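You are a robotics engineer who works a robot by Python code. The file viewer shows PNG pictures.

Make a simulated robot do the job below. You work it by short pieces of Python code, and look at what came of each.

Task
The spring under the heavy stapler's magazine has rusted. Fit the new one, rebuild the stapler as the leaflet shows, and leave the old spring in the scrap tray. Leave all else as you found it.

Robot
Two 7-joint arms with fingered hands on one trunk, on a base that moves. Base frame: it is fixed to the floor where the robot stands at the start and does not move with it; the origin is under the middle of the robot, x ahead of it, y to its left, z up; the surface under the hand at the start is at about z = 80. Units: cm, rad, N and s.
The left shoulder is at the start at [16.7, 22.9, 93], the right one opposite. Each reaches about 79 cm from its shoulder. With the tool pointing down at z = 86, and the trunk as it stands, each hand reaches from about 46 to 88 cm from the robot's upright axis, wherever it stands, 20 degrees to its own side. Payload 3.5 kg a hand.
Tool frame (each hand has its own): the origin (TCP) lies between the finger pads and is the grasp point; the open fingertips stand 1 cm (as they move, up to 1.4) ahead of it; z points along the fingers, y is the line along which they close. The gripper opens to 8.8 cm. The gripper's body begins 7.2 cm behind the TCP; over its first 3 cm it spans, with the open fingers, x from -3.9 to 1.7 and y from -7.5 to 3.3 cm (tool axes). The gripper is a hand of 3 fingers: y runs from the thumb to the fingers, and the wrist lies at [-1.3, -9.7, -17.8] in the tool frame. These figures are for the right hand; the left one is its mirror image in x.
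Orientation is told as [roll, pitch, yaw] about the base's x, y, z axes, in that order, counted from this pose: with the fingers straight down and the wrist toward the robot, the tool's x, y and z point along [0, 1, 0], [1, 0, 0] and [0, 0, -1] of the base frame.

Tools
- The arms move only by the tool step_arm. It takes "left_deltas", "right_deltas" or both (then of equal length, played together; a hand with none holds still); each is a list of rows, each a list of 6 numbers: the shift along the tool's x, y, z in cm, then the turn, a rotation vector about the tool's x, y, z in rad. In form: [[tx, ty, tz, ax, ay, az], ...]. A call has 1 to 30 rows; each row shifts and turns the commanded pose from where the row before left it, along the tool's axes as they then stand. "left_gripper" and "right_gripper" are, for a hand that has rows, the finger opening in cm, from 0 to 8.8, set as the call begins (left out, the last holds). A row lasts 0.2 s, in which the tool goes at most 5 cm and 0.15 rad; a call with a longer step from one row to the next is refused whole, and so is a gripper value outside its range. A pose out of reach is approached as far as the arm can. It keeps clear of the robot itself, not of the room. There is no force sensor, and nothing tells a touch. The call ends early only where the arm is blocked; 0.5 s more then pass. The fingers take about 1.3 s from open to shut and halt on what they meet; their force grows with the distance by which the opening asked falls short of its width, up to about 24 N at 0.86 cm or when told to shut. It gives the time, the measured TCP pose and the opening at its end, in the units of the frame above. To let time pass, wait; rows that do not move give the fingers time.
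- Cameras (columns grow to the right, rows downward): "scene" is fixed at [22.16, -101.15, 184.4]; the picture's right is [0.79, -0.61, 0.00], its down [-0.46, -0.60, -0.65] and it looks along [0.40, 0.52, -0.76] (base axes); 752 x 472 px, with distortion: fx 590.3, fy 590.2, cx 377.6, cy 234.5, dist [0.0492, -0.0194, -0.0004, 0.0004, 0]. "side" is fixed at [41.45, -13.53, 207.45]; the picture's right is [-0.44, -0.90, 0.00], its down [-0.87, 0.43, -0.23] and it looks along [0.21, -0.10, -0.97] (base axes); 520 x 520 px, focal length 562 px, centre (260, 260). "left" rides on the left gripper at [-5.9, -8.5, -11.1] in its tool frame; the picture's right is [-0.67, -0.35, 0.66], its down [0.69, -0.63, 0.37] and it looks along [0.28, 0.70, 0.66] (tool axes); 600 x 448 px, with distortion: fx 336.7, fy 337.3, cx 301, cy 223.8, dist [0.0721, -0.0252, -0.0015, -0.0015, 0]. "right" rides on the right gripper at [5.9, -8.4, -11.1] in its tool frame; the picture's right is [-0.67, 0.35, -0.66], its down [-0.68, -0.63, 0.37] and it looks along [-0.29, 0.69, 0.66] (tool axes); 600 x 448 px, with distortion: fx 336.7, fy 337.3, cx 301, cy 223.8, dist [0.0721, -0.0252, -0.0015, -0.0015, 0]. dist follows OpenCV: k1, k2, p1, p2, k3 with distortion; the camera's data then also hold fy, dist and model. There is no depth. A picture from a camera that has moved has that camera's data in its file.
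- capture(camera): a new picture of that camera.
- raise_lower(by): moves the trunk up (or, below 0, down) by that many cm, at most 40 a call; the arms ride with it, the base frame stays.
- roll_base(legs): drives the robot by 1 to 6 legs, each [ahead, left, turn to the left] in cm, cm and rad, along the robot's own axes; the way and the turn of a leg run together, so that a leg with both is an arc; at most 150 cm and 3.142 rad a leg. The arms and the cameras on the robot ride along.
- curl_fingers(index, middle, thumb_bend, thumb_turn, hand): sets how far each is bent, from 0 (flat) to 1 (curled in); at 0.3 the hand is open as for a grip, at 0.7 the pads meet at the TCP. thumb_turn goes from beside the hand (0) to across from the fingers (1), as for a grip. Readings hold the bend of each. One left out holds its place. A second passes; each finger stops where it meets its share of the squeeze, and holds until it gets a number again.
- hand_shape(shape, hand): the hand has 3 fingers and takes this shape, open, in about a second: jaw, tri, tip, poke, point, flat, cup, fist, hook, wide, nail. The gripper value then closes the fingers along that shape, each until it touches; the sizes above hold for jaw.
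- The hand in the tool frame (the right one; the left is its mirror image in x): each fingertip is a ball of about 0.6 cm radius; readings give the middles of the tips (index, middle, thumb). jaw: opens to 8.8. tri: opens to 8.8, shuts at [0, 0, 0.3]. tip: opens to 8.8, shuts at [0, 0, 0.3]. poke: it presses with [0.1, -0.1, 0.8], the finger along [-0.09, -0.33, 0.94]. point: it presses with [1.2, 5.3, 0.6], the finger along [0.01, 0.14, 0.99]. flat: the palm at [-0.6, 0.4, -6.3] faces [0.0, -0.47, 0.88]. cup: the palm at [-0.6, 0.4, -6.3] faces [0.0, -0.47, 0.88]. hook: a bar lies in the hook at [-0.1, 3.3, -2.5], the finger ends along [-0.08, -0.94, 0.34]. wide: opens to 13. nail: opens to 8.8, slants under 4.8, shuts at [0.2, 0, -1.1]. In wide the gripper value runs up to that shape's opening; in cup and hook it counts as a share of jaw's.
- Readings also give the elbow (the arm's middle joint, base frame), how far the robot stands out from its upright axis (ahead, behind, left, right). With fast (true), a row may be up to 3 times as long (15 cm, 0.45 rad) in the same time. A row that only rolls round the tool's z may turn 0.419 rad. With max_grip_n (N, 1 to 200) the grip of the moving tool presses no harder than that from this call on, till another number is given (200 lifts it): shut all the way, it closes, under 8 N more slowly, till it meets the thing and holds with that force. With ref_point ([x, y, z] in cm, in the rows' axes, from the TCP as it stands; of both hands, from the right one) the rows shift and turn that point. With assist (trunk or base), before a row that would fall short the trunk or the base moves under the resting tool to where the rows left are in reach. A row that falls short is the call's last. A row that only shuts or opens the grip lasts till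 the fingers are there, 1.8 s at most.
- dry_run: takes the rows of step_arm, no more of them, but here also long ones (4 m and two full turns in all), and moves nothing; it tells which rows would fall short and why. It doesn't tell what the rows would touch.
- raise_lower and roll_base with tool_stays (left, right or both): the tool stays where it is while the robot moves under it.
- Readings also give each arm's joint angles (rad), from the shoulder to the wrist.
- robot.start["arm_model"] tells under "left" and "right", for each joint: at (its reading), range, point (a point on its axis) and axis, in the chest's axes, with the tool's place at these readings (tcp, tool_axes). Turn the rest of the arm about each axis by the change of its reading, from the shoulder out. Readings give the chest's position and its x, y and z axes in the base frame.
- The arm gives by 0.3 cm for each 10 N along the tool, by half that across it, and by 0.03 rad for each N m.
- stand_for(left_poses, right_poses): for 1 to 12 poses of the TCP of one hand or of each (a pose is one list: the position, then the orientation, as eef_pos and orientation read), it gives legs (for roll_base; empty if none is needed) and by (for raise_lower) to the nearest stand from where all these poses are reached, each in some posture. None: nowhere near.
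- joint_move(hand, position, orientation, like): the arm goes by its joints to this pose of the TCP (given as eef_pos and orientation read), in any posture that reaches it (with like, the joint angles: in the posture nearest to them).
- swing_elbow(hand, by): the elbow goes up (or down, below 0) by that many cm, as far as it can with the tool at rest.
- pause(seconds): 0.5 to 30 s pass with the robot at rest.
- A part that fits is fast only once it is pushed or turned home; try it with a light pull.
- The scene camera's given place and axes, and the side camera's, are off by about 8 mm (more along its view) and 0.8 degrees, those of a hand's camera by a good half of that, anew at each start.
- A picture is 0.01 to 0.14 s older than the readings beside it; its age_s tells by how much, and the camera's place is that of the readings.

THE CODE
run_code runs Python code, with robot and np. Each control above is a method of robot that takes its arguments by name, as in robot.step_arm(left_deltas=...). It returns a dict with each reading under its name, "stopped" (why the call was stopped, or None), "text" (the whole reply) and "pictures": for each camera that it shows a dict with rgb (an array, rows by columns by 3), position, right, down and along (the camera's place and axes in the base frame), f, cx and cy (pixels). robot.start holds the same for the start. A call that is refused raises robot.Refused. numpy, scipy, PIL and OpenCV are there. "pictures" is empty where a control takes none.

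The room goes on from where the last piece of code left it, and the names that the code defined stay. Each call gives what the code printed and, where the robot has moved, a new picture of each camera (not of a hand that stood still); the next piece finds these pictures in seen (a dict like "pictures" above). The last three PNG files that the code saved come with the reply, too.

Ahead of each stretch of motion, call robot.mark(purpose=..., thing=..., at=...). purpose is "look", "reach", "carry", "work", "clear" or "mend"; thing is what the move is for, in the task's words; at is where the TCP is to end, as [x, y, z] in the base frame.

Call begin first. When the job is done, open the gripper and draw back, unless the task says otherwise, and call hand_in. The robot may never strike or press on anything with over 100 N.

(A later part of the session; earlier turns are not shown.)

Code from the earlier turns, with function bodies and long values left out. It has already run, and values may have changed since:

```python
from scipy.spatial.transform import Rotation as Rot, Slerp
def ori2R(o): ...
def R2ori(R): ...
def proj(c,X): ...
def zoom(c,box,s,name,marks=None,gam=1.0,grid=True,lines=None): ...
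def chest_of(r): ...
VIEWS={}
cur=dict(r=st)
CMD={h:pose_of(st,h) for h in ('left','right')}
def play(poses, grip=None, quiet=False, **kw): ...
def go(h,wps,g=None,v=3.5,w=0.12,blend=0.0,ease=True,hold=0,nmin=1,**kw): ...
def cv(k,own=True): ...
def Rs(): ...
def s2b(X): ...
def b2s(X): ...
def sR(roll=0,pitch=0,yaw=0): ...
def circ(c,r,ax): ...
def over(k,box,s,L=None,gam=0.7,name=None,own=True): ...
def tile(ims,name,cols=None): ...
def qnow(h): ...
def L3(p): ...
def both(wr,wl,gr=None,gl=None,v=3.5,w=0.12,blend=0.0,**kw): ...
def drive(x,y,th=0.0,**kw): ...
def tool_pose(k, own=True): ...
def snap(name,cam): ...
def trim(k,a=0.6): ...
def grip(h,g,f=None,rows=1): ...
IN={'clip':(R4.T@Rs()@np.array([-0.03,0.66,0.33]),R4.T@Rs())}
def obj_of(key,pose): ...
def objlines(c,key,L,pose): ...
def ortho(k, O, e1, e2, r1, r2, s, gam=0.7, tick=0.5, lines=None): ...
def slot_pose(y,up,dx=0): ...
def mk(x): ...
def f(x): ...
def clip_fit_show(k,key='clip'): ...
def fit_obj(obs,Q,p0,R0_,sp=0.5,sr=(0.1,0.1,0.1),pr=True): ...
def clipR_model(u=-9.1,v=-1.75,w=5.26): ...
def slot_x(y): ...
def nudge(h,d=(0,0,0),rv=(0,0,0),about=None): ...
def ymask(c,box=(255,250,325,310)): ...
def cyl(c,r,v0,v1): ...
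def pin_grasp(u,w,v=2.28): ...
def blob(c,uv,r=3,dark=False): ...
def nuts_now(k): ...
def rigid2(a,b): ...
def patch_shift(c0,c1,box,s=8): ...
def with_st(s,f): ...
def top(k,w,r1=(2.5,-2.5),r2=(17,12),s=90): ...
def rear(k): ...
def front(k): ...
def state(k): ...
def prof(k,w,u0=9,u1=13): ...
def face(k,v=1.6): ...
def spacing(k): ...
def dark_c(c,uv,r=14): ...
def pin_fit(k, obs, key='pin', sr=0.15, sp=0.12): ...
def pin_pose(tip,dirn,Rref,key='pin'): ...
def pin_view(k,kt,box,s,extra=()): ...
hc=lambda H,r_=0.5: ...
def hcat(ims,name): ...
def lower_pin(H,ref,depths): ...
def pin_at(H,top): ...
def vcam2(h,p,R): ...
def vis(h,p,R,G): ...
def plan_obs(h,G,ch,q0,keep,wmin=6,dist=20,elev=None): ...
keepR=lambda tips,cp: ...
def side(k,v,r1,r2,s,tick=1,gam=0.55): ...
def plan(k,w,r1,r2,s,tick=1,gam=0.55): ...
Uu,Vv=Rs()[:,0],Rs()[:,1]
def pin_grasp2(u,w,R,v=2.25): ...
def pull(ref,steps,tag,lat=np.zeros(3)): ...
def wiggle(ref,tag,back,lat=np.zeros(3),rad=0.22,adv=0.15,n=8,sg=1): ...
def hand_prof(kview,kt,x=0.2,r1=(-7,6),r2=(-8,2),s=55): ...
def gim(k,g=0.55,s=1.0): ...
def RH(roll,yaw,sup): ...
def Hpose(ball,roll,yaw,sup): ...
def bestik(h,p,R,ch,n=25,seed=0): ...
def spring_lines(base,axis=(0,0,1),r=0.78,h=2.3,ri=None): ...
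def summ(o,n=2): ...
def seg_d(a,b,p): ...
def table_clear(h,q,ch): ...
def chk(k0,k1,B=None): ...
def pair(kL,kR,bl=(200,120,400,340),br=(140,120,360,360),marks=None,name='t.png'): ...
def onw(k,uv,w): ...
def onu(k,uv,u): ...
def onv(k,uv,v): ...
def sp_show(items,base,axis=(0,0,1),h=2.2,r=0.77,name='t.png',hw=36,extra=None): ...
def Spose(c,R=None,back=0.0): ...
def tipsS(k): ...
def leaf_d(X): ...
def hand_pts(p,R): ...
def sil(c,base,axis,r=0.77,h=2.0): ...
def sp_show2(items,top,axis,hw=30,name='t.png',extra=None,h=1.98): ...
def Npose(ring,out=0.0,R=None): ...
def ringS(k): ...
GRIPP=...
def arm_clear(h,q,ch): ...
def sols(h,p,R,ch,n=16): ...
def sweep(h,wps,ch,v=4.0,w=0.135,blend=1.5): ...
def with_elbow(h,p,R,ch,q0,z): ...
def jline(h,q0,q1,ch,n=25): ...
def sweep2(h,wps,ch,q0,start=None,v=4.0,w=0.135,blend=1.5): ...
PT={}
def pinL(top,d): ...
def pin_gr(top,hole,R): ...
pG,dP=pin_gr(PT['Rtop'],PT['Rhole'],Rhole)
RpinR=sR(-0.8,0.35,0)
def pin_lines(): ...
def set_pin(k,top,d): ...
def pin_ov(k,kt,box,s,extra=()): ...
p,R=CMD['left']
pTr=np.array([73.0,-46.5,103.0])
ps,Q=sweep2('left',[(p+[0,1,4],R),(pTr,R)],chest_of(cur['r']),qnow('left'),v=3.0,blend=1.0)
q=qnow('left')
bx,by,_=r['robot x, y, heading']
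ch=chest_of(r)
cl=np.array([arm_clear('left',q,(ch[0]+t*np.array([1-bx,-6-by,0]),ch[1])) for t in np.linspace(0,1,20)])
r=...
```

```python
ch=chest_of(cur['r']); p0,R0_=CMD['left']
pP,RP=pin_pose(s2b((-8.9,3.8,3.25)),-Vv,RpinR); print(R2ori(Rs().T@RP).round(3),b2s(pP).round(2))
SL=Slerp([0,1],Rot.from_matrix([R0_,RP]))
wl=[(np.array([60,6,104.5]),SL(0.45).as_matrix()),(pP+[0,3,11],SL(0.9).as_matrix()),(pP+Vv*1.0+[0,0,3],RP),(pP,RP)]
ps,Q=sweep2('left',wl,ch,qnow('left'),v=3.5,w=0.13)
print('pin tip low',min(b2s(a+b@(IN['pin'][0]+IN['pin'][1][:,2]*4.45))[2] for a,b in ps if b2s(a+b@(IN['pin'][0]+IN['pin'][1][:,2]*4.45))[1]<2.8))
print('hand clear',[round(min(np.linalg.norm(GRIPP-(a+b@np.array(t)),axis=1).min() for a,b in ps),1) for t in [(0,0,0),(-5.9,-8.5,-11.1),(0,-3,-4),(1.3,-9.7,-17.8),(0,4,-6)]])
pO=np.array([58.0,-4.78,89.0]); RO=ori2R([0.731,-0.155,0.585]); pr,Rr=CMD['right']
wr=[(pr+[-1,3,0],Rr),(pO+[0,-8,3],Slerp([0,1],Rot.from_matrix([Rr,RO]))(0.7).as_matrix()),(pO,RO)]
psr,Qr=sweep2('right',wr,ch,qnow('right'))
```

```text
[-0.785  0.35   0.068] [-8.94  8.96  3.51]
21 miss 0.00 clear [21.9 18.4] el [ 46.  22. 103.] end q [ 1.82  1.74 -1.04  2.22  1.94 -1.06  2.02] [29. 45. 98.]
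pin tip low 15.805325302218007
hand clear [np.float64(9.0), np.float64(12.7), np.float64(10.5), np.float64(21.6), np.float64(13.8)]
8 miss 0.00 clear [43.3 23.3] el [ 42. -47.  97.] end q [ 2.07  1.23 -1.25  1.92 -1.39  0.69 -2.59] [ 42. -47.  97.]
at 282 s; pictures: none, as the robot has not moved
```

```python
r=both(wr,wl,v=3.5,w=0.13,blend=1.2)
r=play({'left':[CMD['left']]},quiet=True)
snap('L116','left');snap('R116','right'); print(r['left_fingertips'],r['left_elbow'])
def holeL(u,w,v,r_=0.44): 
    t=np.linspace(0,2*np.pi,30); return s2b(np.c_[u+r_*np.cos(t),v+0*t,w+r_*np.sin(t)])
ex=[holeL(-8.9,3.07,1.55),holeL(-8.9,3.07,-1.55)]
hcat([pin_ov('L116','L116',(280,210,500,340),5.2,ex),pin_ov('R116','L116',(130,160,270,280),5.7,ex)],'t.png')
hcat([zoom(cv('L116'),(380,230,480,310),9.5,None,gam=0.55),zoom(cv('R116'),(140,170,260,270),8,None,gam=0.5)],'t2.png')
```

```text
right p [57.91 -4.67 88.99] o [ 0.731 -0.15   0.584] gap 2.7 err [-0.09  0.11 -0.01] [-0.003  0.004 -0.001] q [ 2.077  1.237 -1.237  1.934 -1.414  0.695 -2.562]
left p [57.04 12.2  85.63] o [-0.785  0.349  0.306] gap 0.89 err [ 0.19  -0.116  0.044] [ 0.    -0.001 -0.002] q [ 1.819  1.745 -1.012  2.224  1.958 -1.079  2.026]
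[[-0.01, 1.11, 0.4], [0.71, -0.22, -4.83], [-0.15, -1.18, 0.25]] [28.96, 45.23, 97.61]
at 288 s; pictures: scene, right, left, side, t.png, t2.png
```

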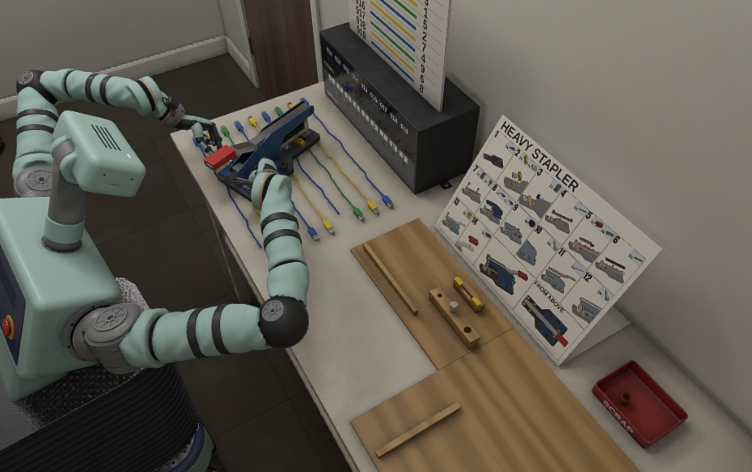

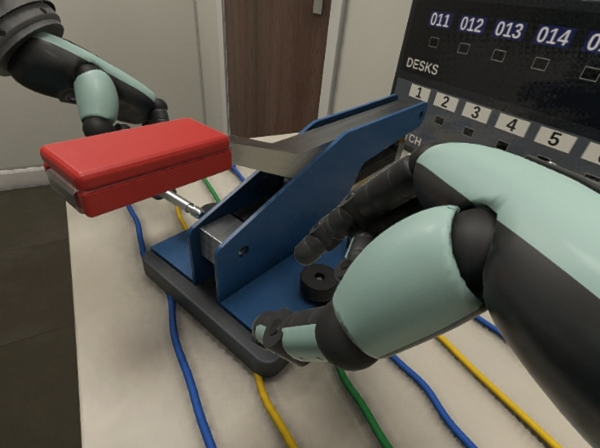

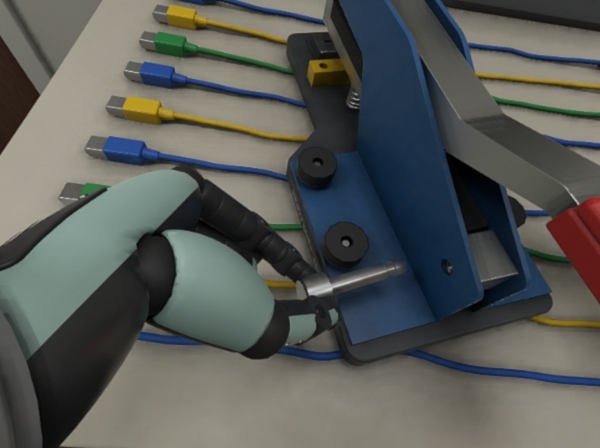

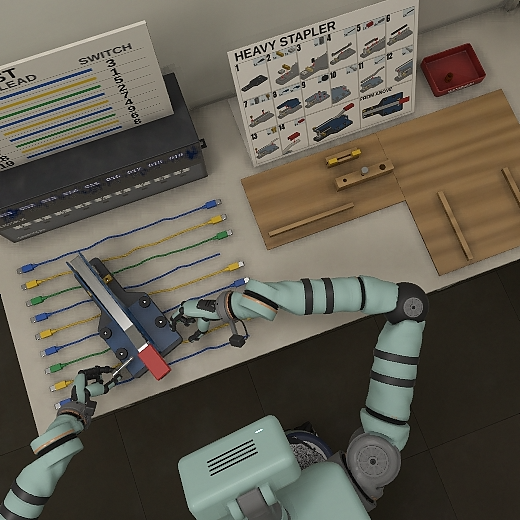

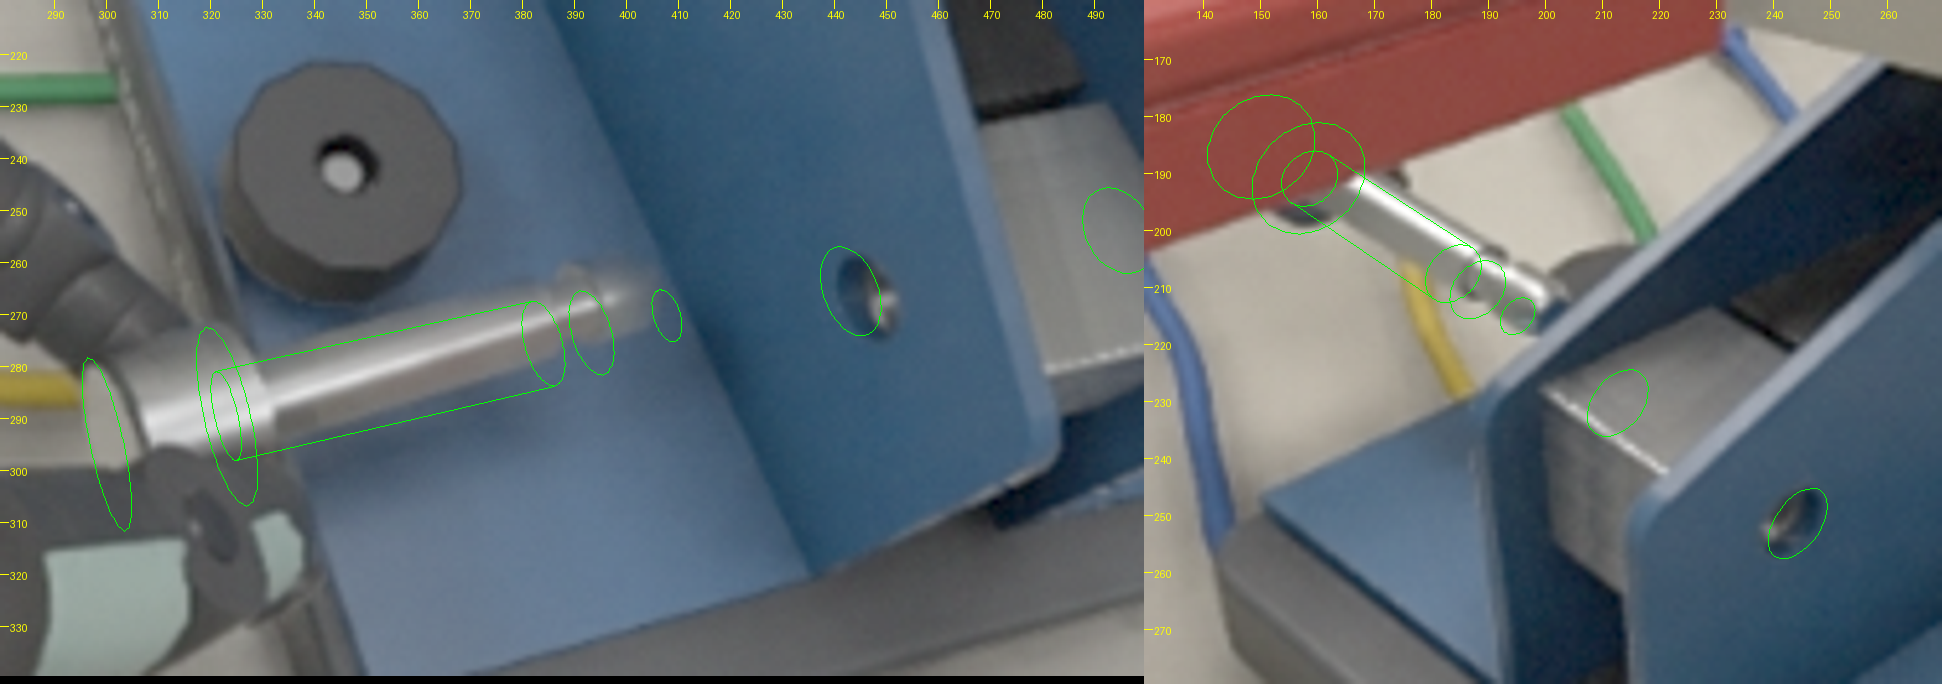

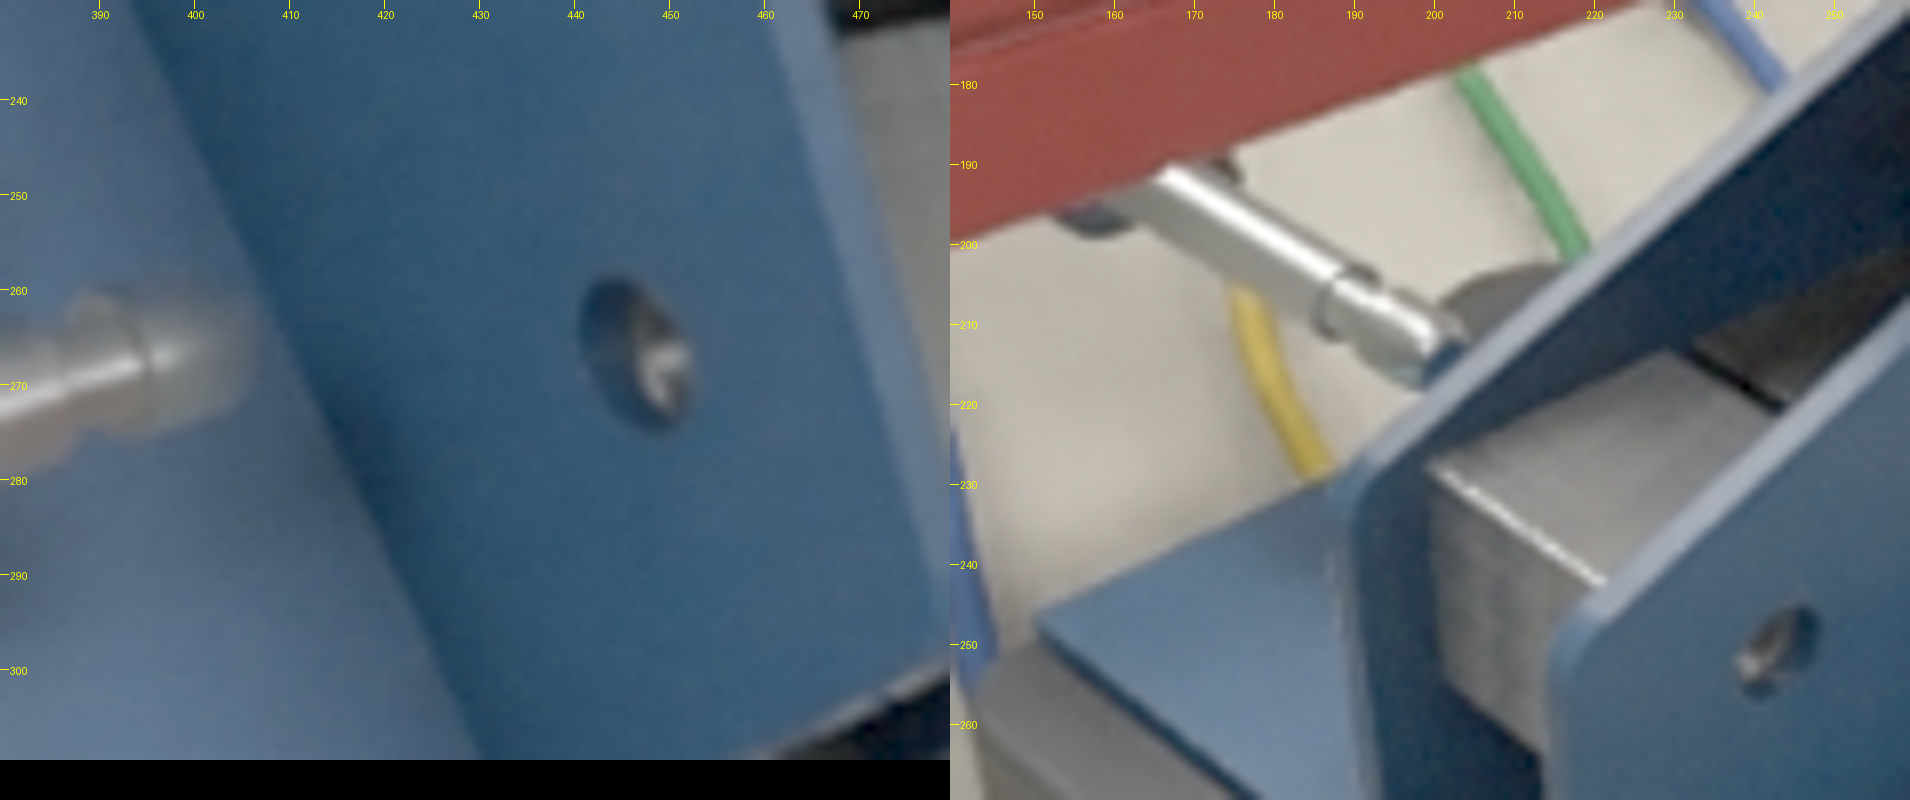

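```python
po,Ro=pin_fit('L116',[('L116',-1.12,np.array((300,291.5)),0.8),('L116',0.55,np.array((335,286.0)),50),('L116',3.05,np.array((383,270.7)),50),('L116',3.65,np.array((391.3,267.6)),1.5),('R116',1.3,np.array((171,196.0)),50),('R116',3.15,np.array((189,207.3)),1.5)],sr=0.2)
print('tip',b2s(po+Ro[:,2]*4.45).round(2),'dir',(Rs().T@Ro[:,2]).round(3),IN['pin'][0].round(2),IN['pin'][1][:,2].round(3))
print('hole L',onv('L116',(446.5,266.7),1.55).round(2),onw('L116',(446.5,266.7),3.07).round(2),'hole R',onv('R116',(242.8,250.8),-1.55).round(2),onw('R116',(242.8,250.8),3.07).round(2))
hcat([pin_ov('L116','L116',(280,210,500,340),5.2,ex),pin_ov('R116','L116',(130,160,270,280),5.7,ex)],'t.png')
over('L116',(280,130,560,380),4,name='t2.png')
tile([side('L116',1.55,(-12,-5),(-1,6),90),side('L69',1.55,(-12,-5),(-1,6),90),side('R116',-1.55,(-12,-5),(-1,6),90),side('R65',-1.55,(-12,-5),(-1,6),90)],'t3.png',2)
```

```text
pin fit [ 0.083 -0.014  0.089 -0.046 -0.   ] [-3.6  0.2  6.  -0.   0.2 -0.  -2.   0.2 -0.9 -0.  -0.2 -1.6]
tip [-8.49  3.56  3.26] dir [ 0.041 -0.999 -0.016] [-0.47  0.15  0.66] [-0.691 -0.018  0.723]
hole L [-9.05  1.55  3.29] [-9.    1.4   3.07] hole R [-9.02 -1.55  3.19] [-8.93 -1.44  3.07]
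at 288 s; pictures: t.png, t2.png, t3.png
```

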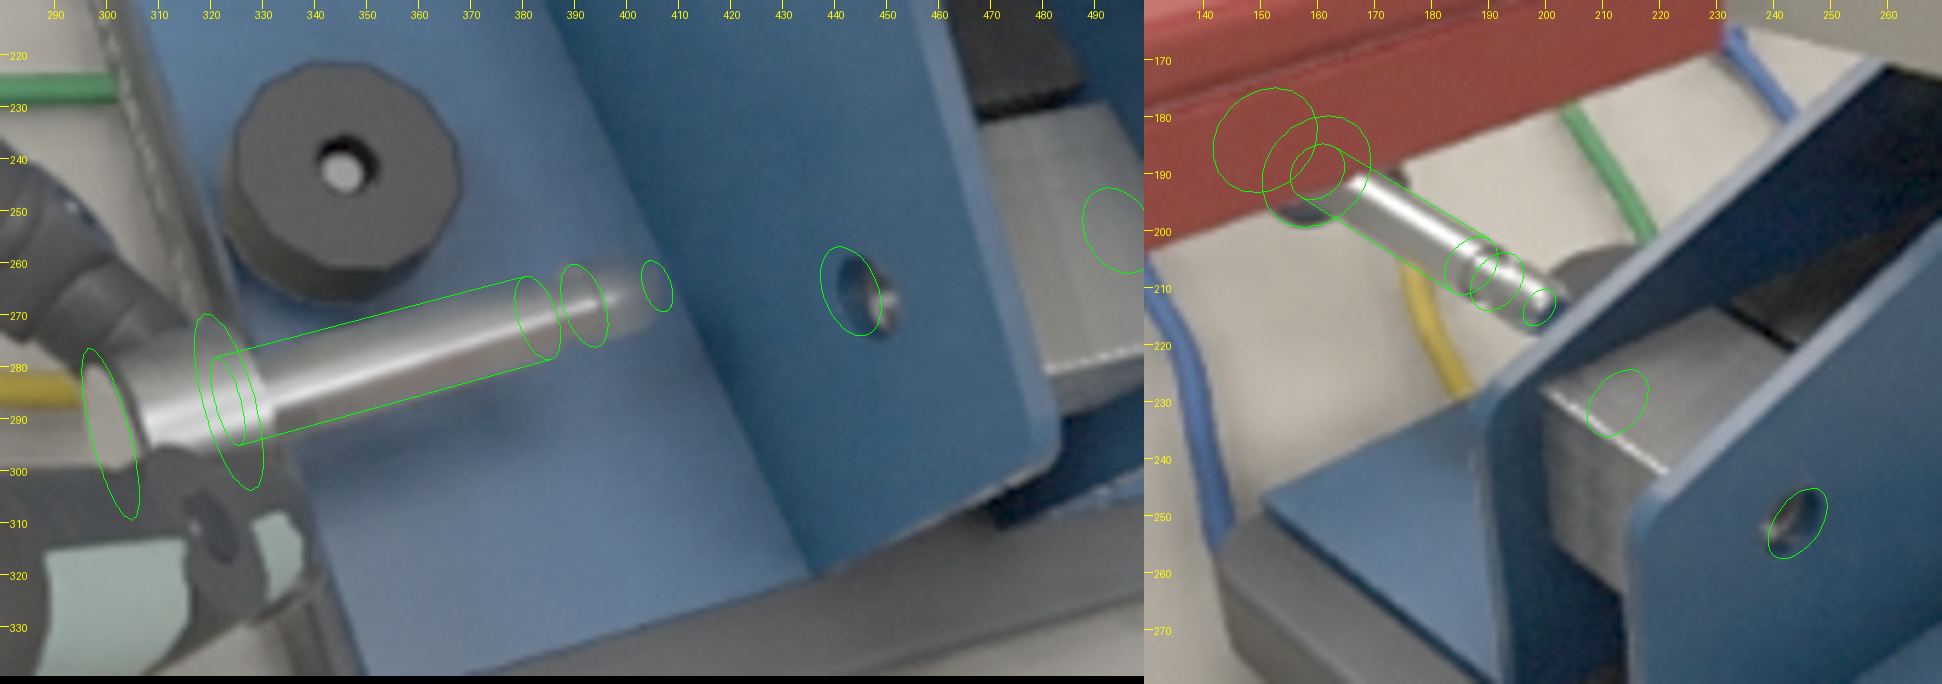

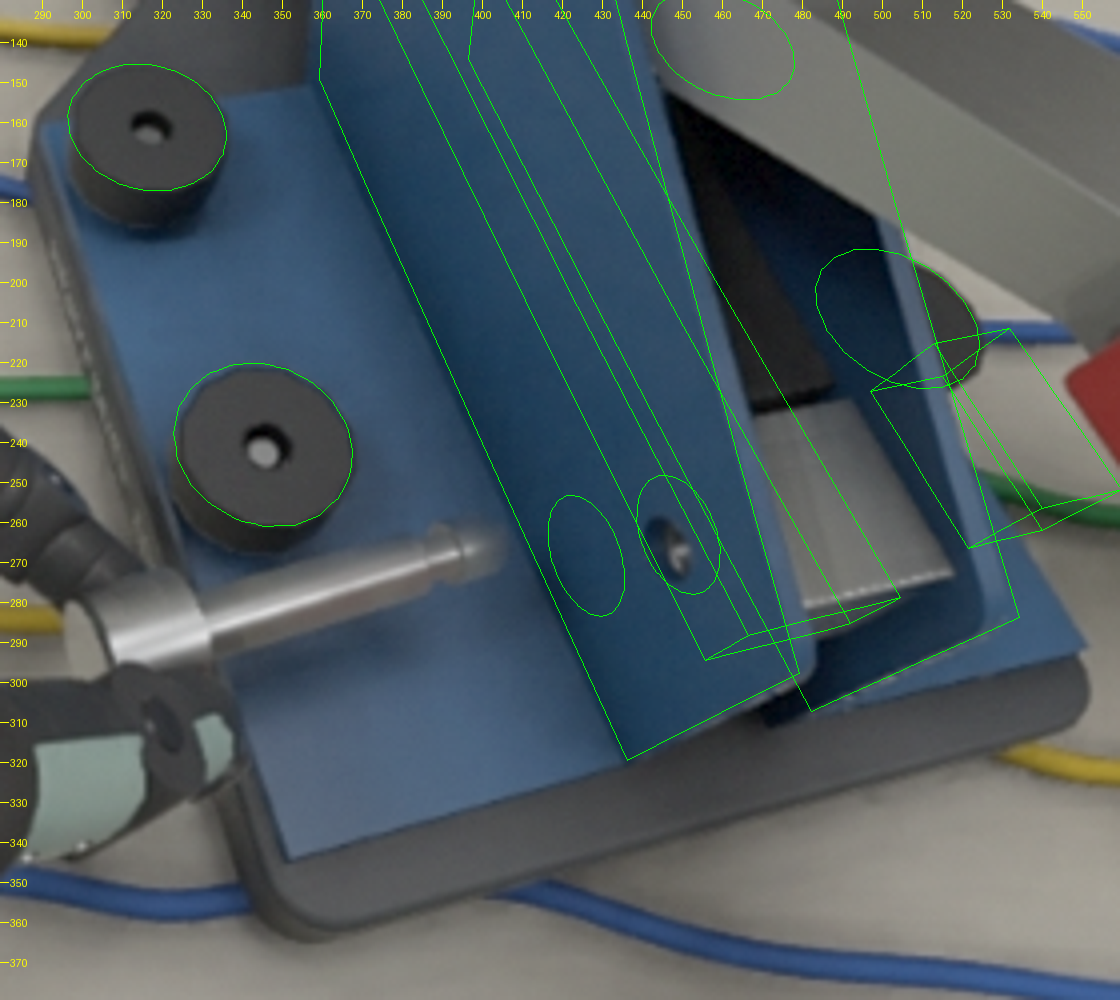

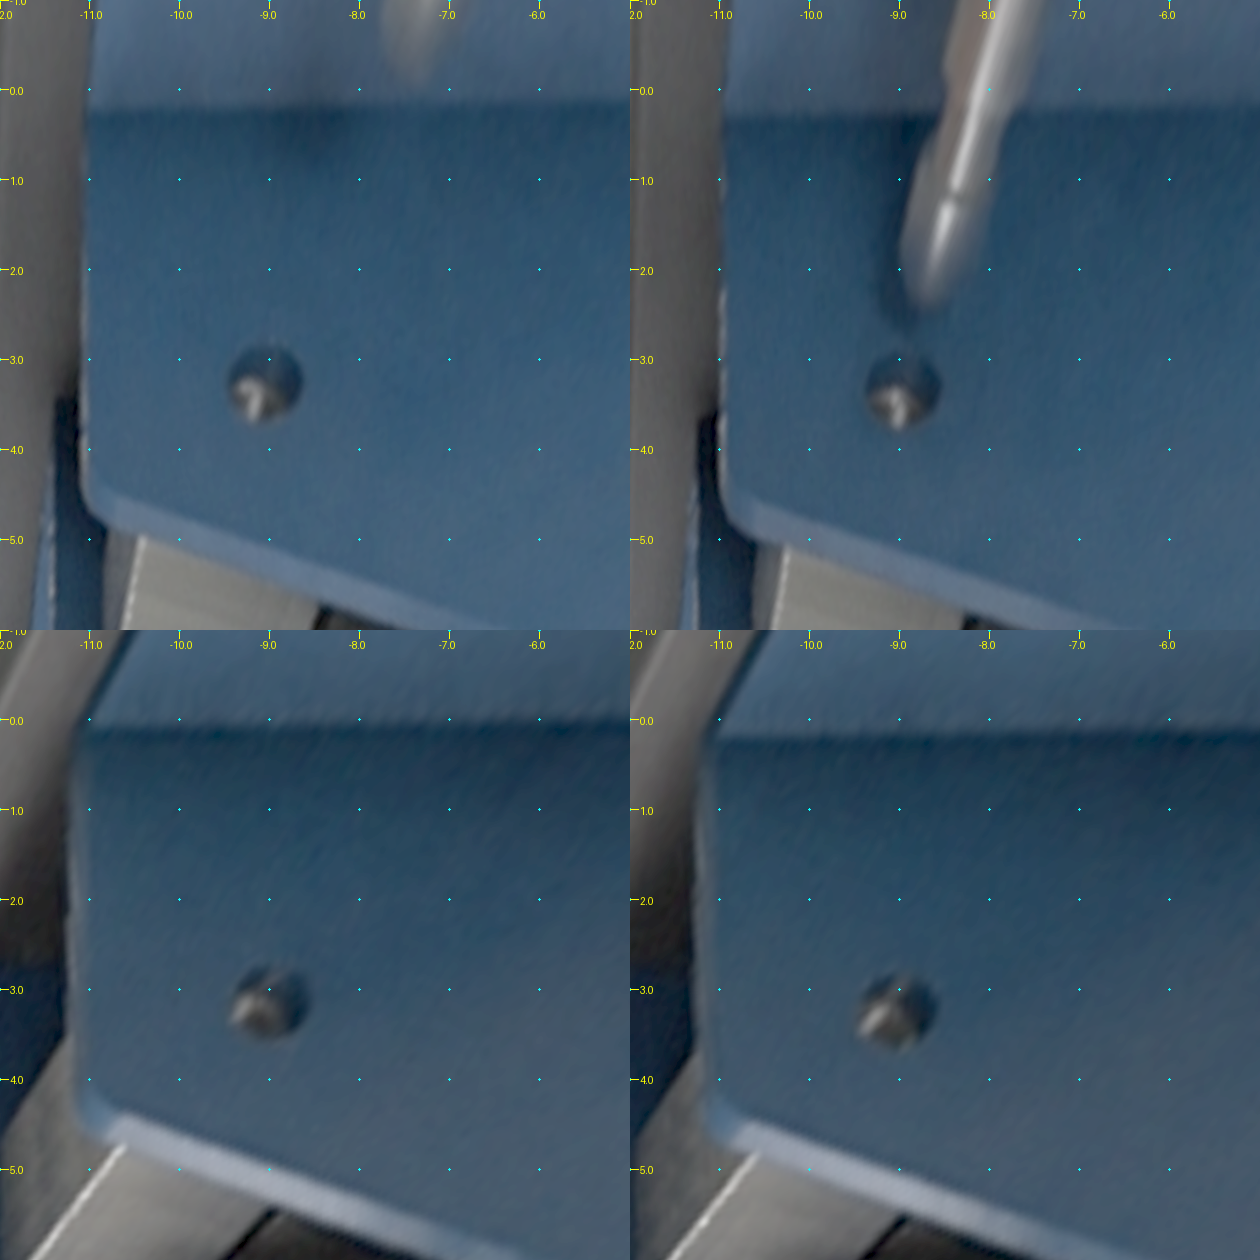

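```python
def pin_state(k):
    po,Ro=obj_of('pin',tool_pose(k)); return b2s(po+Ro[:,2]*4.45),Rs().T@Ro[:,2]
def pin_goal(tip,d,k):
    # commanded pose that takes the pin (as measured in view k) to tip/direction, by a correction of the present command
    t0,d0=pin_state(k); d=np.array(d,float)/np.linalg.norm(d); rv=Rs()@np.cross(d0,d)
    p,R=VIEWS[k]['cmd']; Q=Rot.from_rotvec(rv).as_matrix(); a=s2b(t0); pm=tool_pose(k)[0]
    return p+(a+Q@(pm-a)-pm)+(s2b(tip)-a),Q@R
HRL=np.array([-9.0,1.41,3.08]); DR=np.array([0.015,-1,0])
g=pin_goal(HRL+[0,0.45,0],DR,'L116'); print(R2ori(Rs().T@g[1]).round(3))
r=go('left',[g],v=0.5,w=0.02,hold=2)
snap('L117','left');snap('R117','right'); print(r['left_fingertips'],pin_state('L117'))
ex=[holeL(-9.0,3.08,1.41),holeL(-8.93,3.08,-1.44)]
hcat([pin_ov('L117','L117',(280,230,450,330),6.5,ex),pin_ov('R117','L117',(140,170,260,270),6.5,ex)],'t.png')
zoom(cv('L117'),(370,235,440,295),14,'t2.png',gam=0.55)
```

```text
[-0.802  0.35   0.037]
left p [56.86 10.64 85.47] o [-0.804  0.347  0.271] gap 0.97 err [-0.025  0.057  0.144] [-0.001 -0.004 -0.004] q [ 1.782  1.691 -1.009  2.229  1.897 -1.044  2.049]
[[-0.17, 1.01, 0.34], [0.71, -0.22, -4.83], [-0.12, -1.23, 0.31]] (array([-9.095,  1.988,  3.2  ]), array([ 0.014, -1.   ,  0.002]))
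at 289 s; pictures: scene, left, side, t.png, t2.png
```

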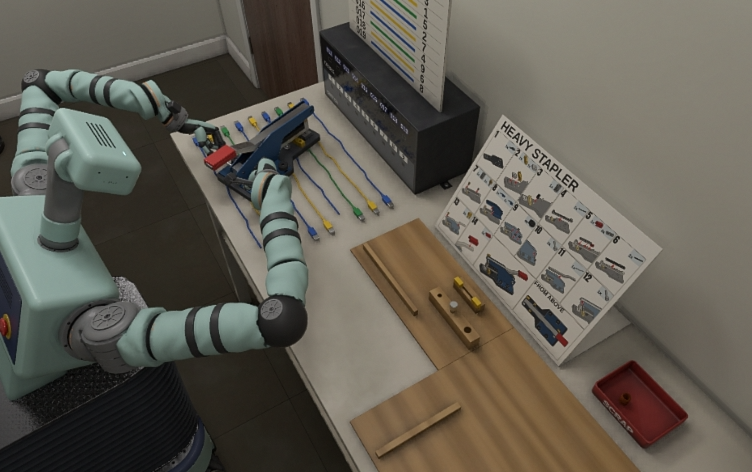

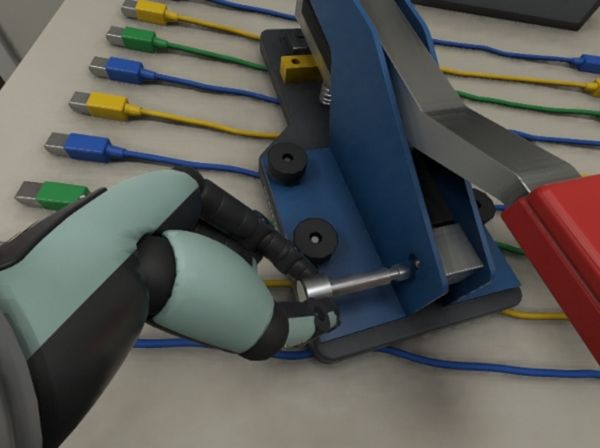

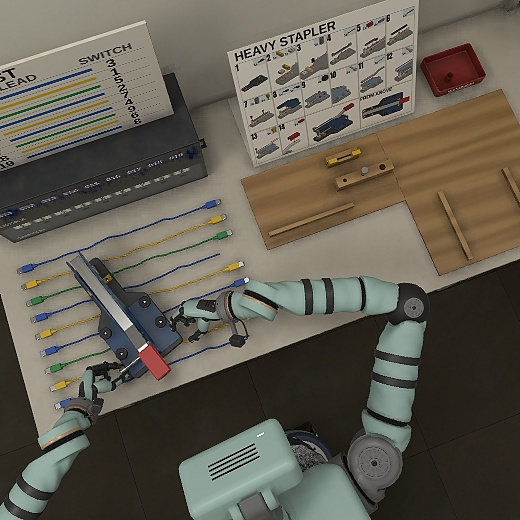

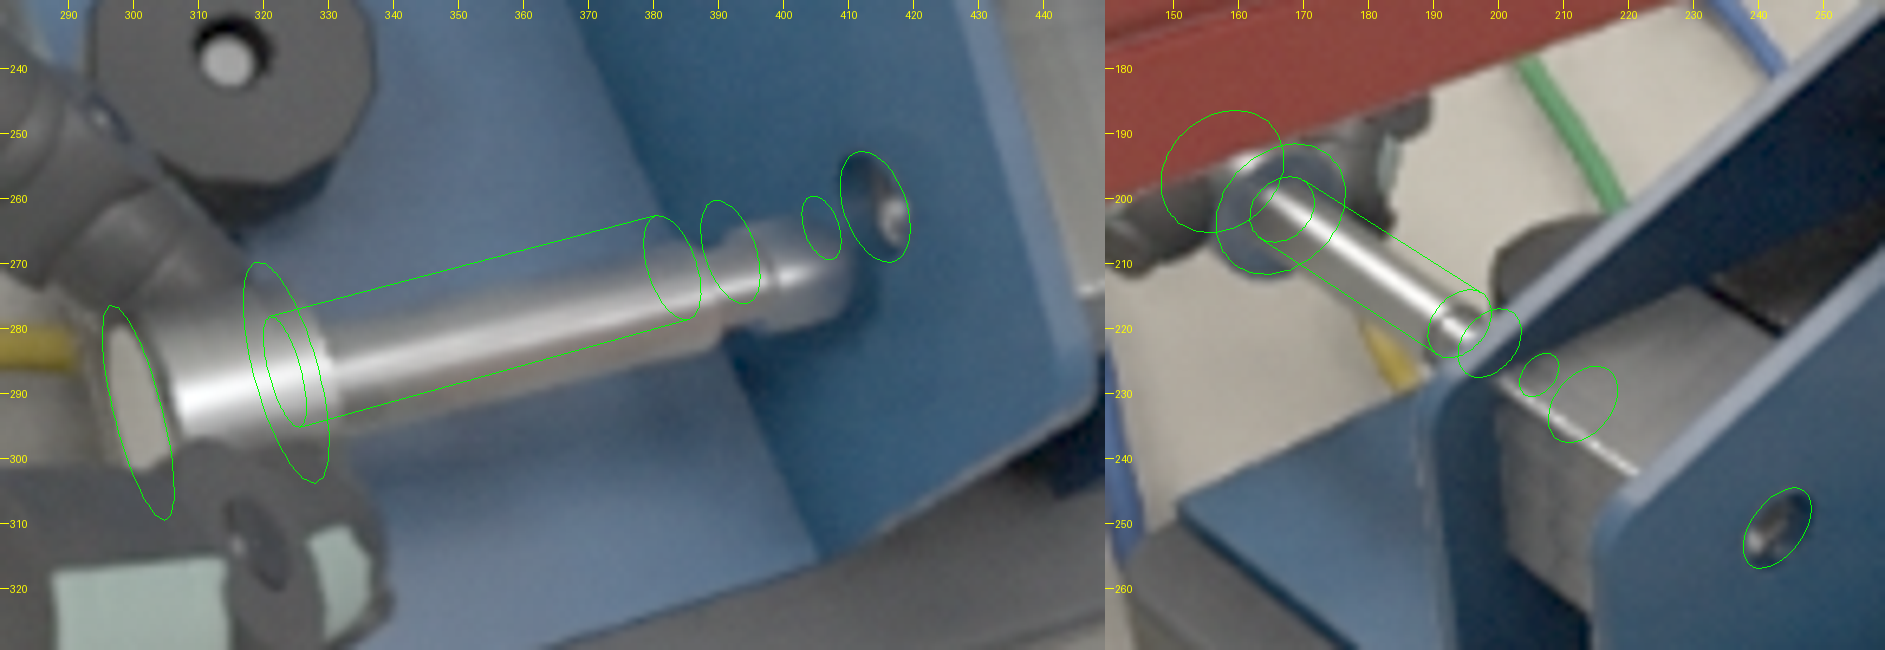

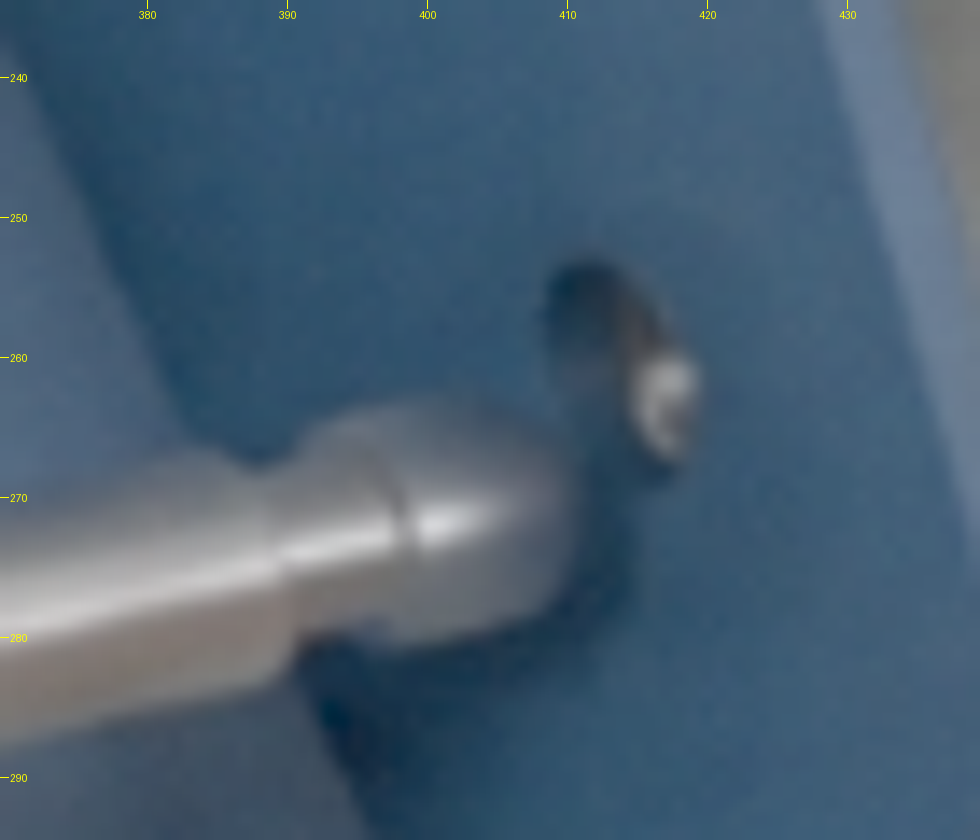

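```python
po,Ro=pin_fit('L117',[('L117',-1.12,np.array((299.5,292.0)),1.0),('L117',0.8,np.array((340,286.2)),50),('L117',3.1,np.array((386,274.3)),50),('L117',3.7,np.array((395,272.3)),1.5),('R117',1.5,np.array((179.5,211.3)),50),('R117',3.15,np.array((193.5,219.8)),50)],sr=0.2)
print(pin_state('L117'),IN['pin'][0].round(2),IN['pin'][1][:,2].round(3))
print('hole',onv('L117',(413.8,261),1.41).round(2))
g1=pin_goal(HRL+[0,0.3,0],DR,'L117'); g2=pin_goal(HRL+[0,-0.25,0],DR,'L117')
r=go('left',[g1],v=0.3,w=0.02,hold=1)
snap('L118','left');snap('R118','right'); print(r['left_fingertips'],pin_state('L118'))
hcat([pin_ov('L118','L118',(280,230,450,330),6.5,ex),pin_ov('R118','L118',(140,170,260,270),6.5,ex)],'t.png')
zoom(cv('L118'),(370,235,440,295),14,'t2.png',gam=0.55)
```

```text
pin fit [-0.023  0.04  -0.044  0.095 -0.047] [-2.7 -0.5  4.5 -0.  -0.7 -0.  -1.   1.   0.8 -0.1 -0.9 -0.1]
(array([-9.48 ,  2.057,  3.541]), array([-0.059, -0.995,  0.079])) [-0.42  0.1   0.64] [-0.719 -0.113  0.685]
hole [-8.98  1.41  3.07]
left p [57.08 10.22 85.28] o [-0.722  0.347  0.377] gap 0.97 err [ 0.02  -0.048  0.007] [-0.004  0.001 -0.   ] q [ 1.857  1.635 -1.03   2.243  1.869 -1.223  2.25 ]
[[-0.17, 1.01, 0.34], [0.71, -0.22, -4.83], [-0.12, -1.23, 0.31]] (array([-8.993,  1.697,  2.985]), array([ 0.019, -1.   ,  0.001]))
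at 291 s; pictures: scene, left, side, t.png, t2.png
```

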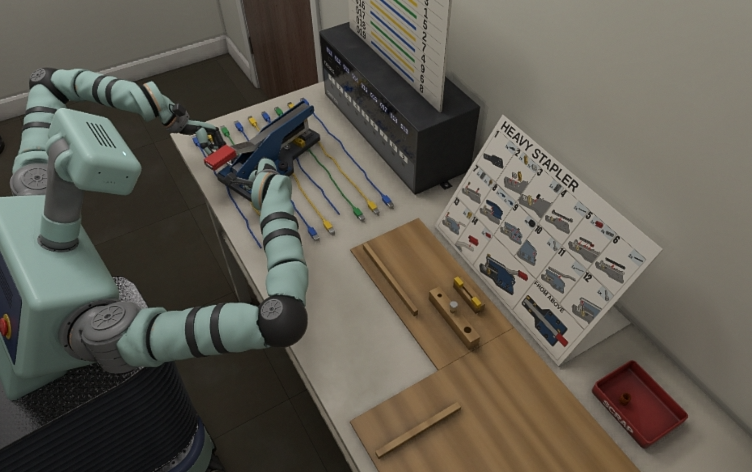

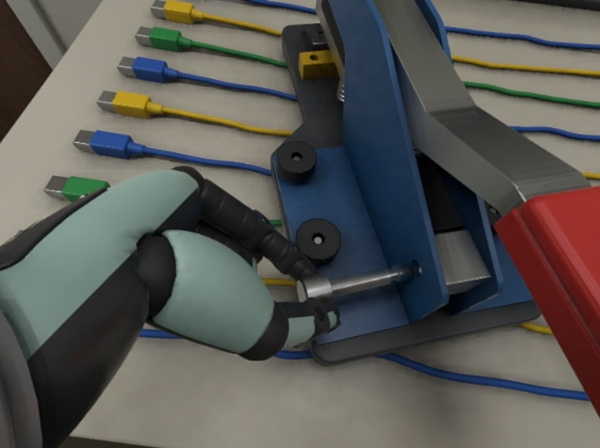

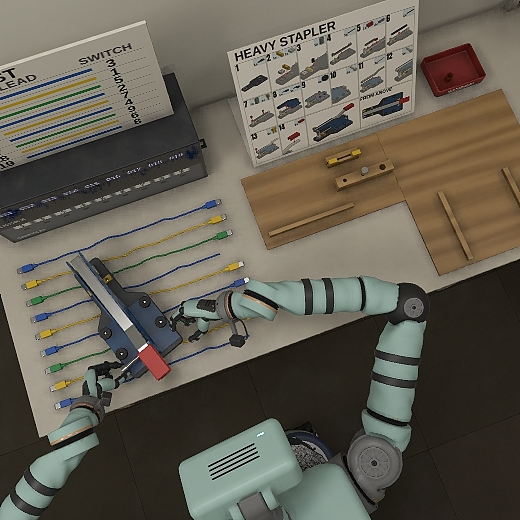

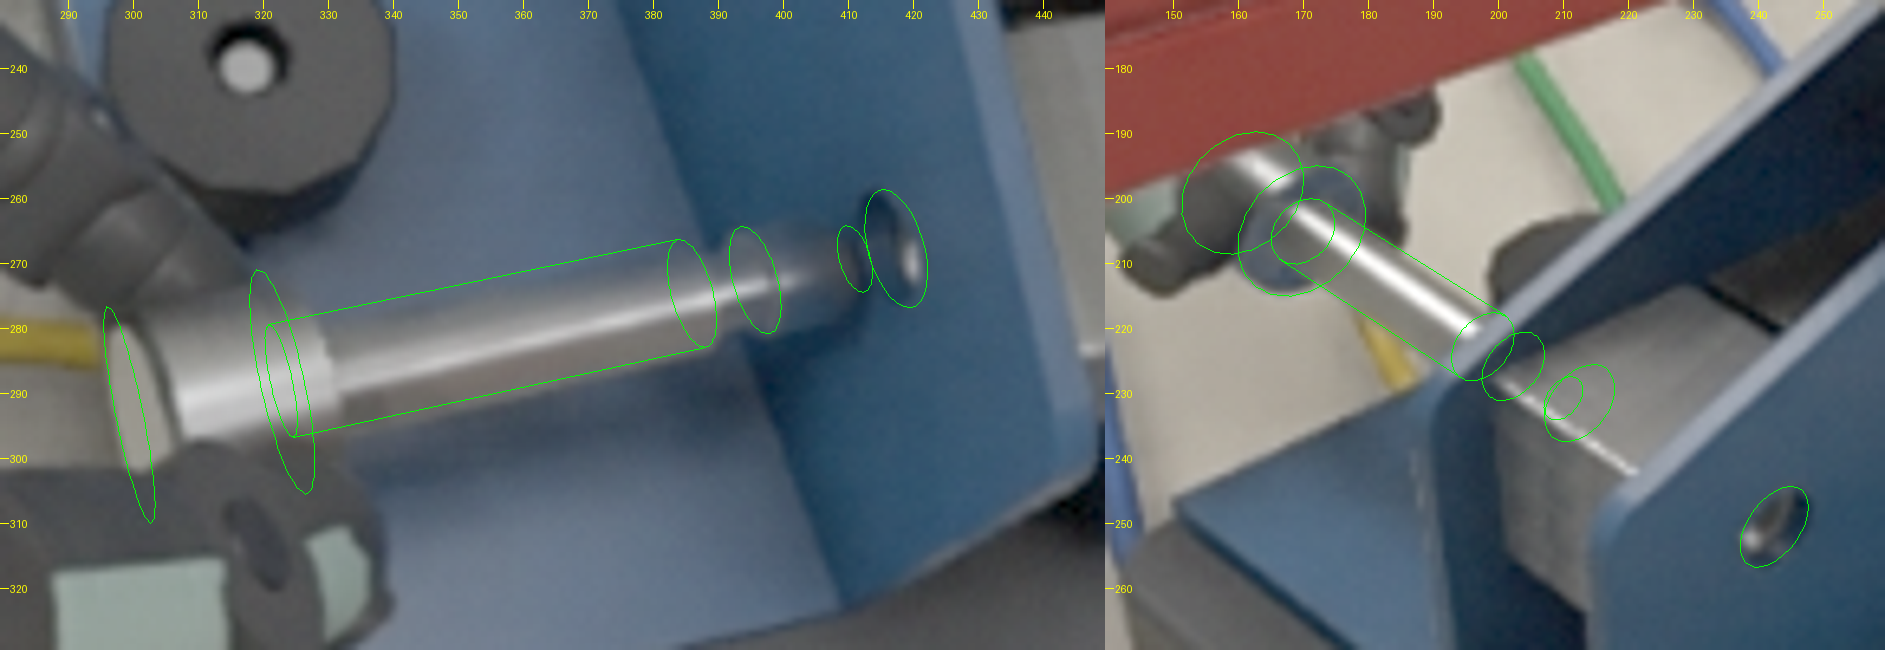

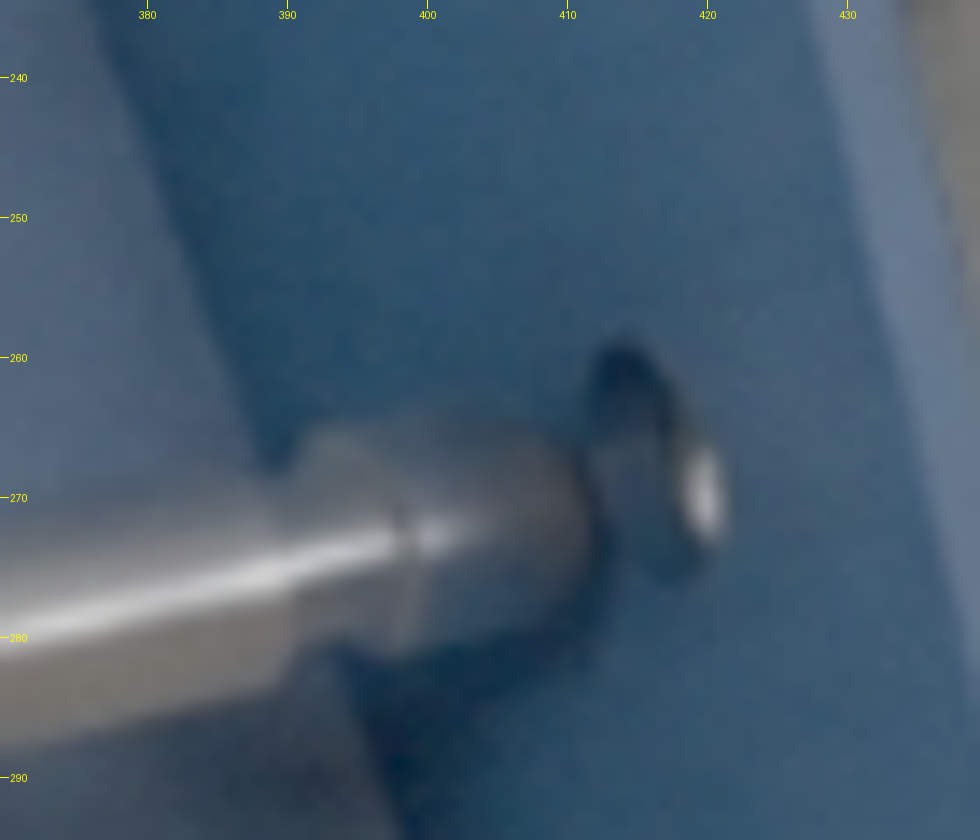

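```python
hcat([zoom(cv('L118'),(288,265,338,310),19,None,gam=0.55),zoom(cv('R118'),(152,185,208,232),18,None,gam=0.5)],'t.png')
hcat([pin_ov('L118','L118',(288,265,338,310),19),pin_ov('R118','L118',(152,185,208,232),18)],'t2.png')
```

```text
at 291 s; pictures: t.png, t2.png
```

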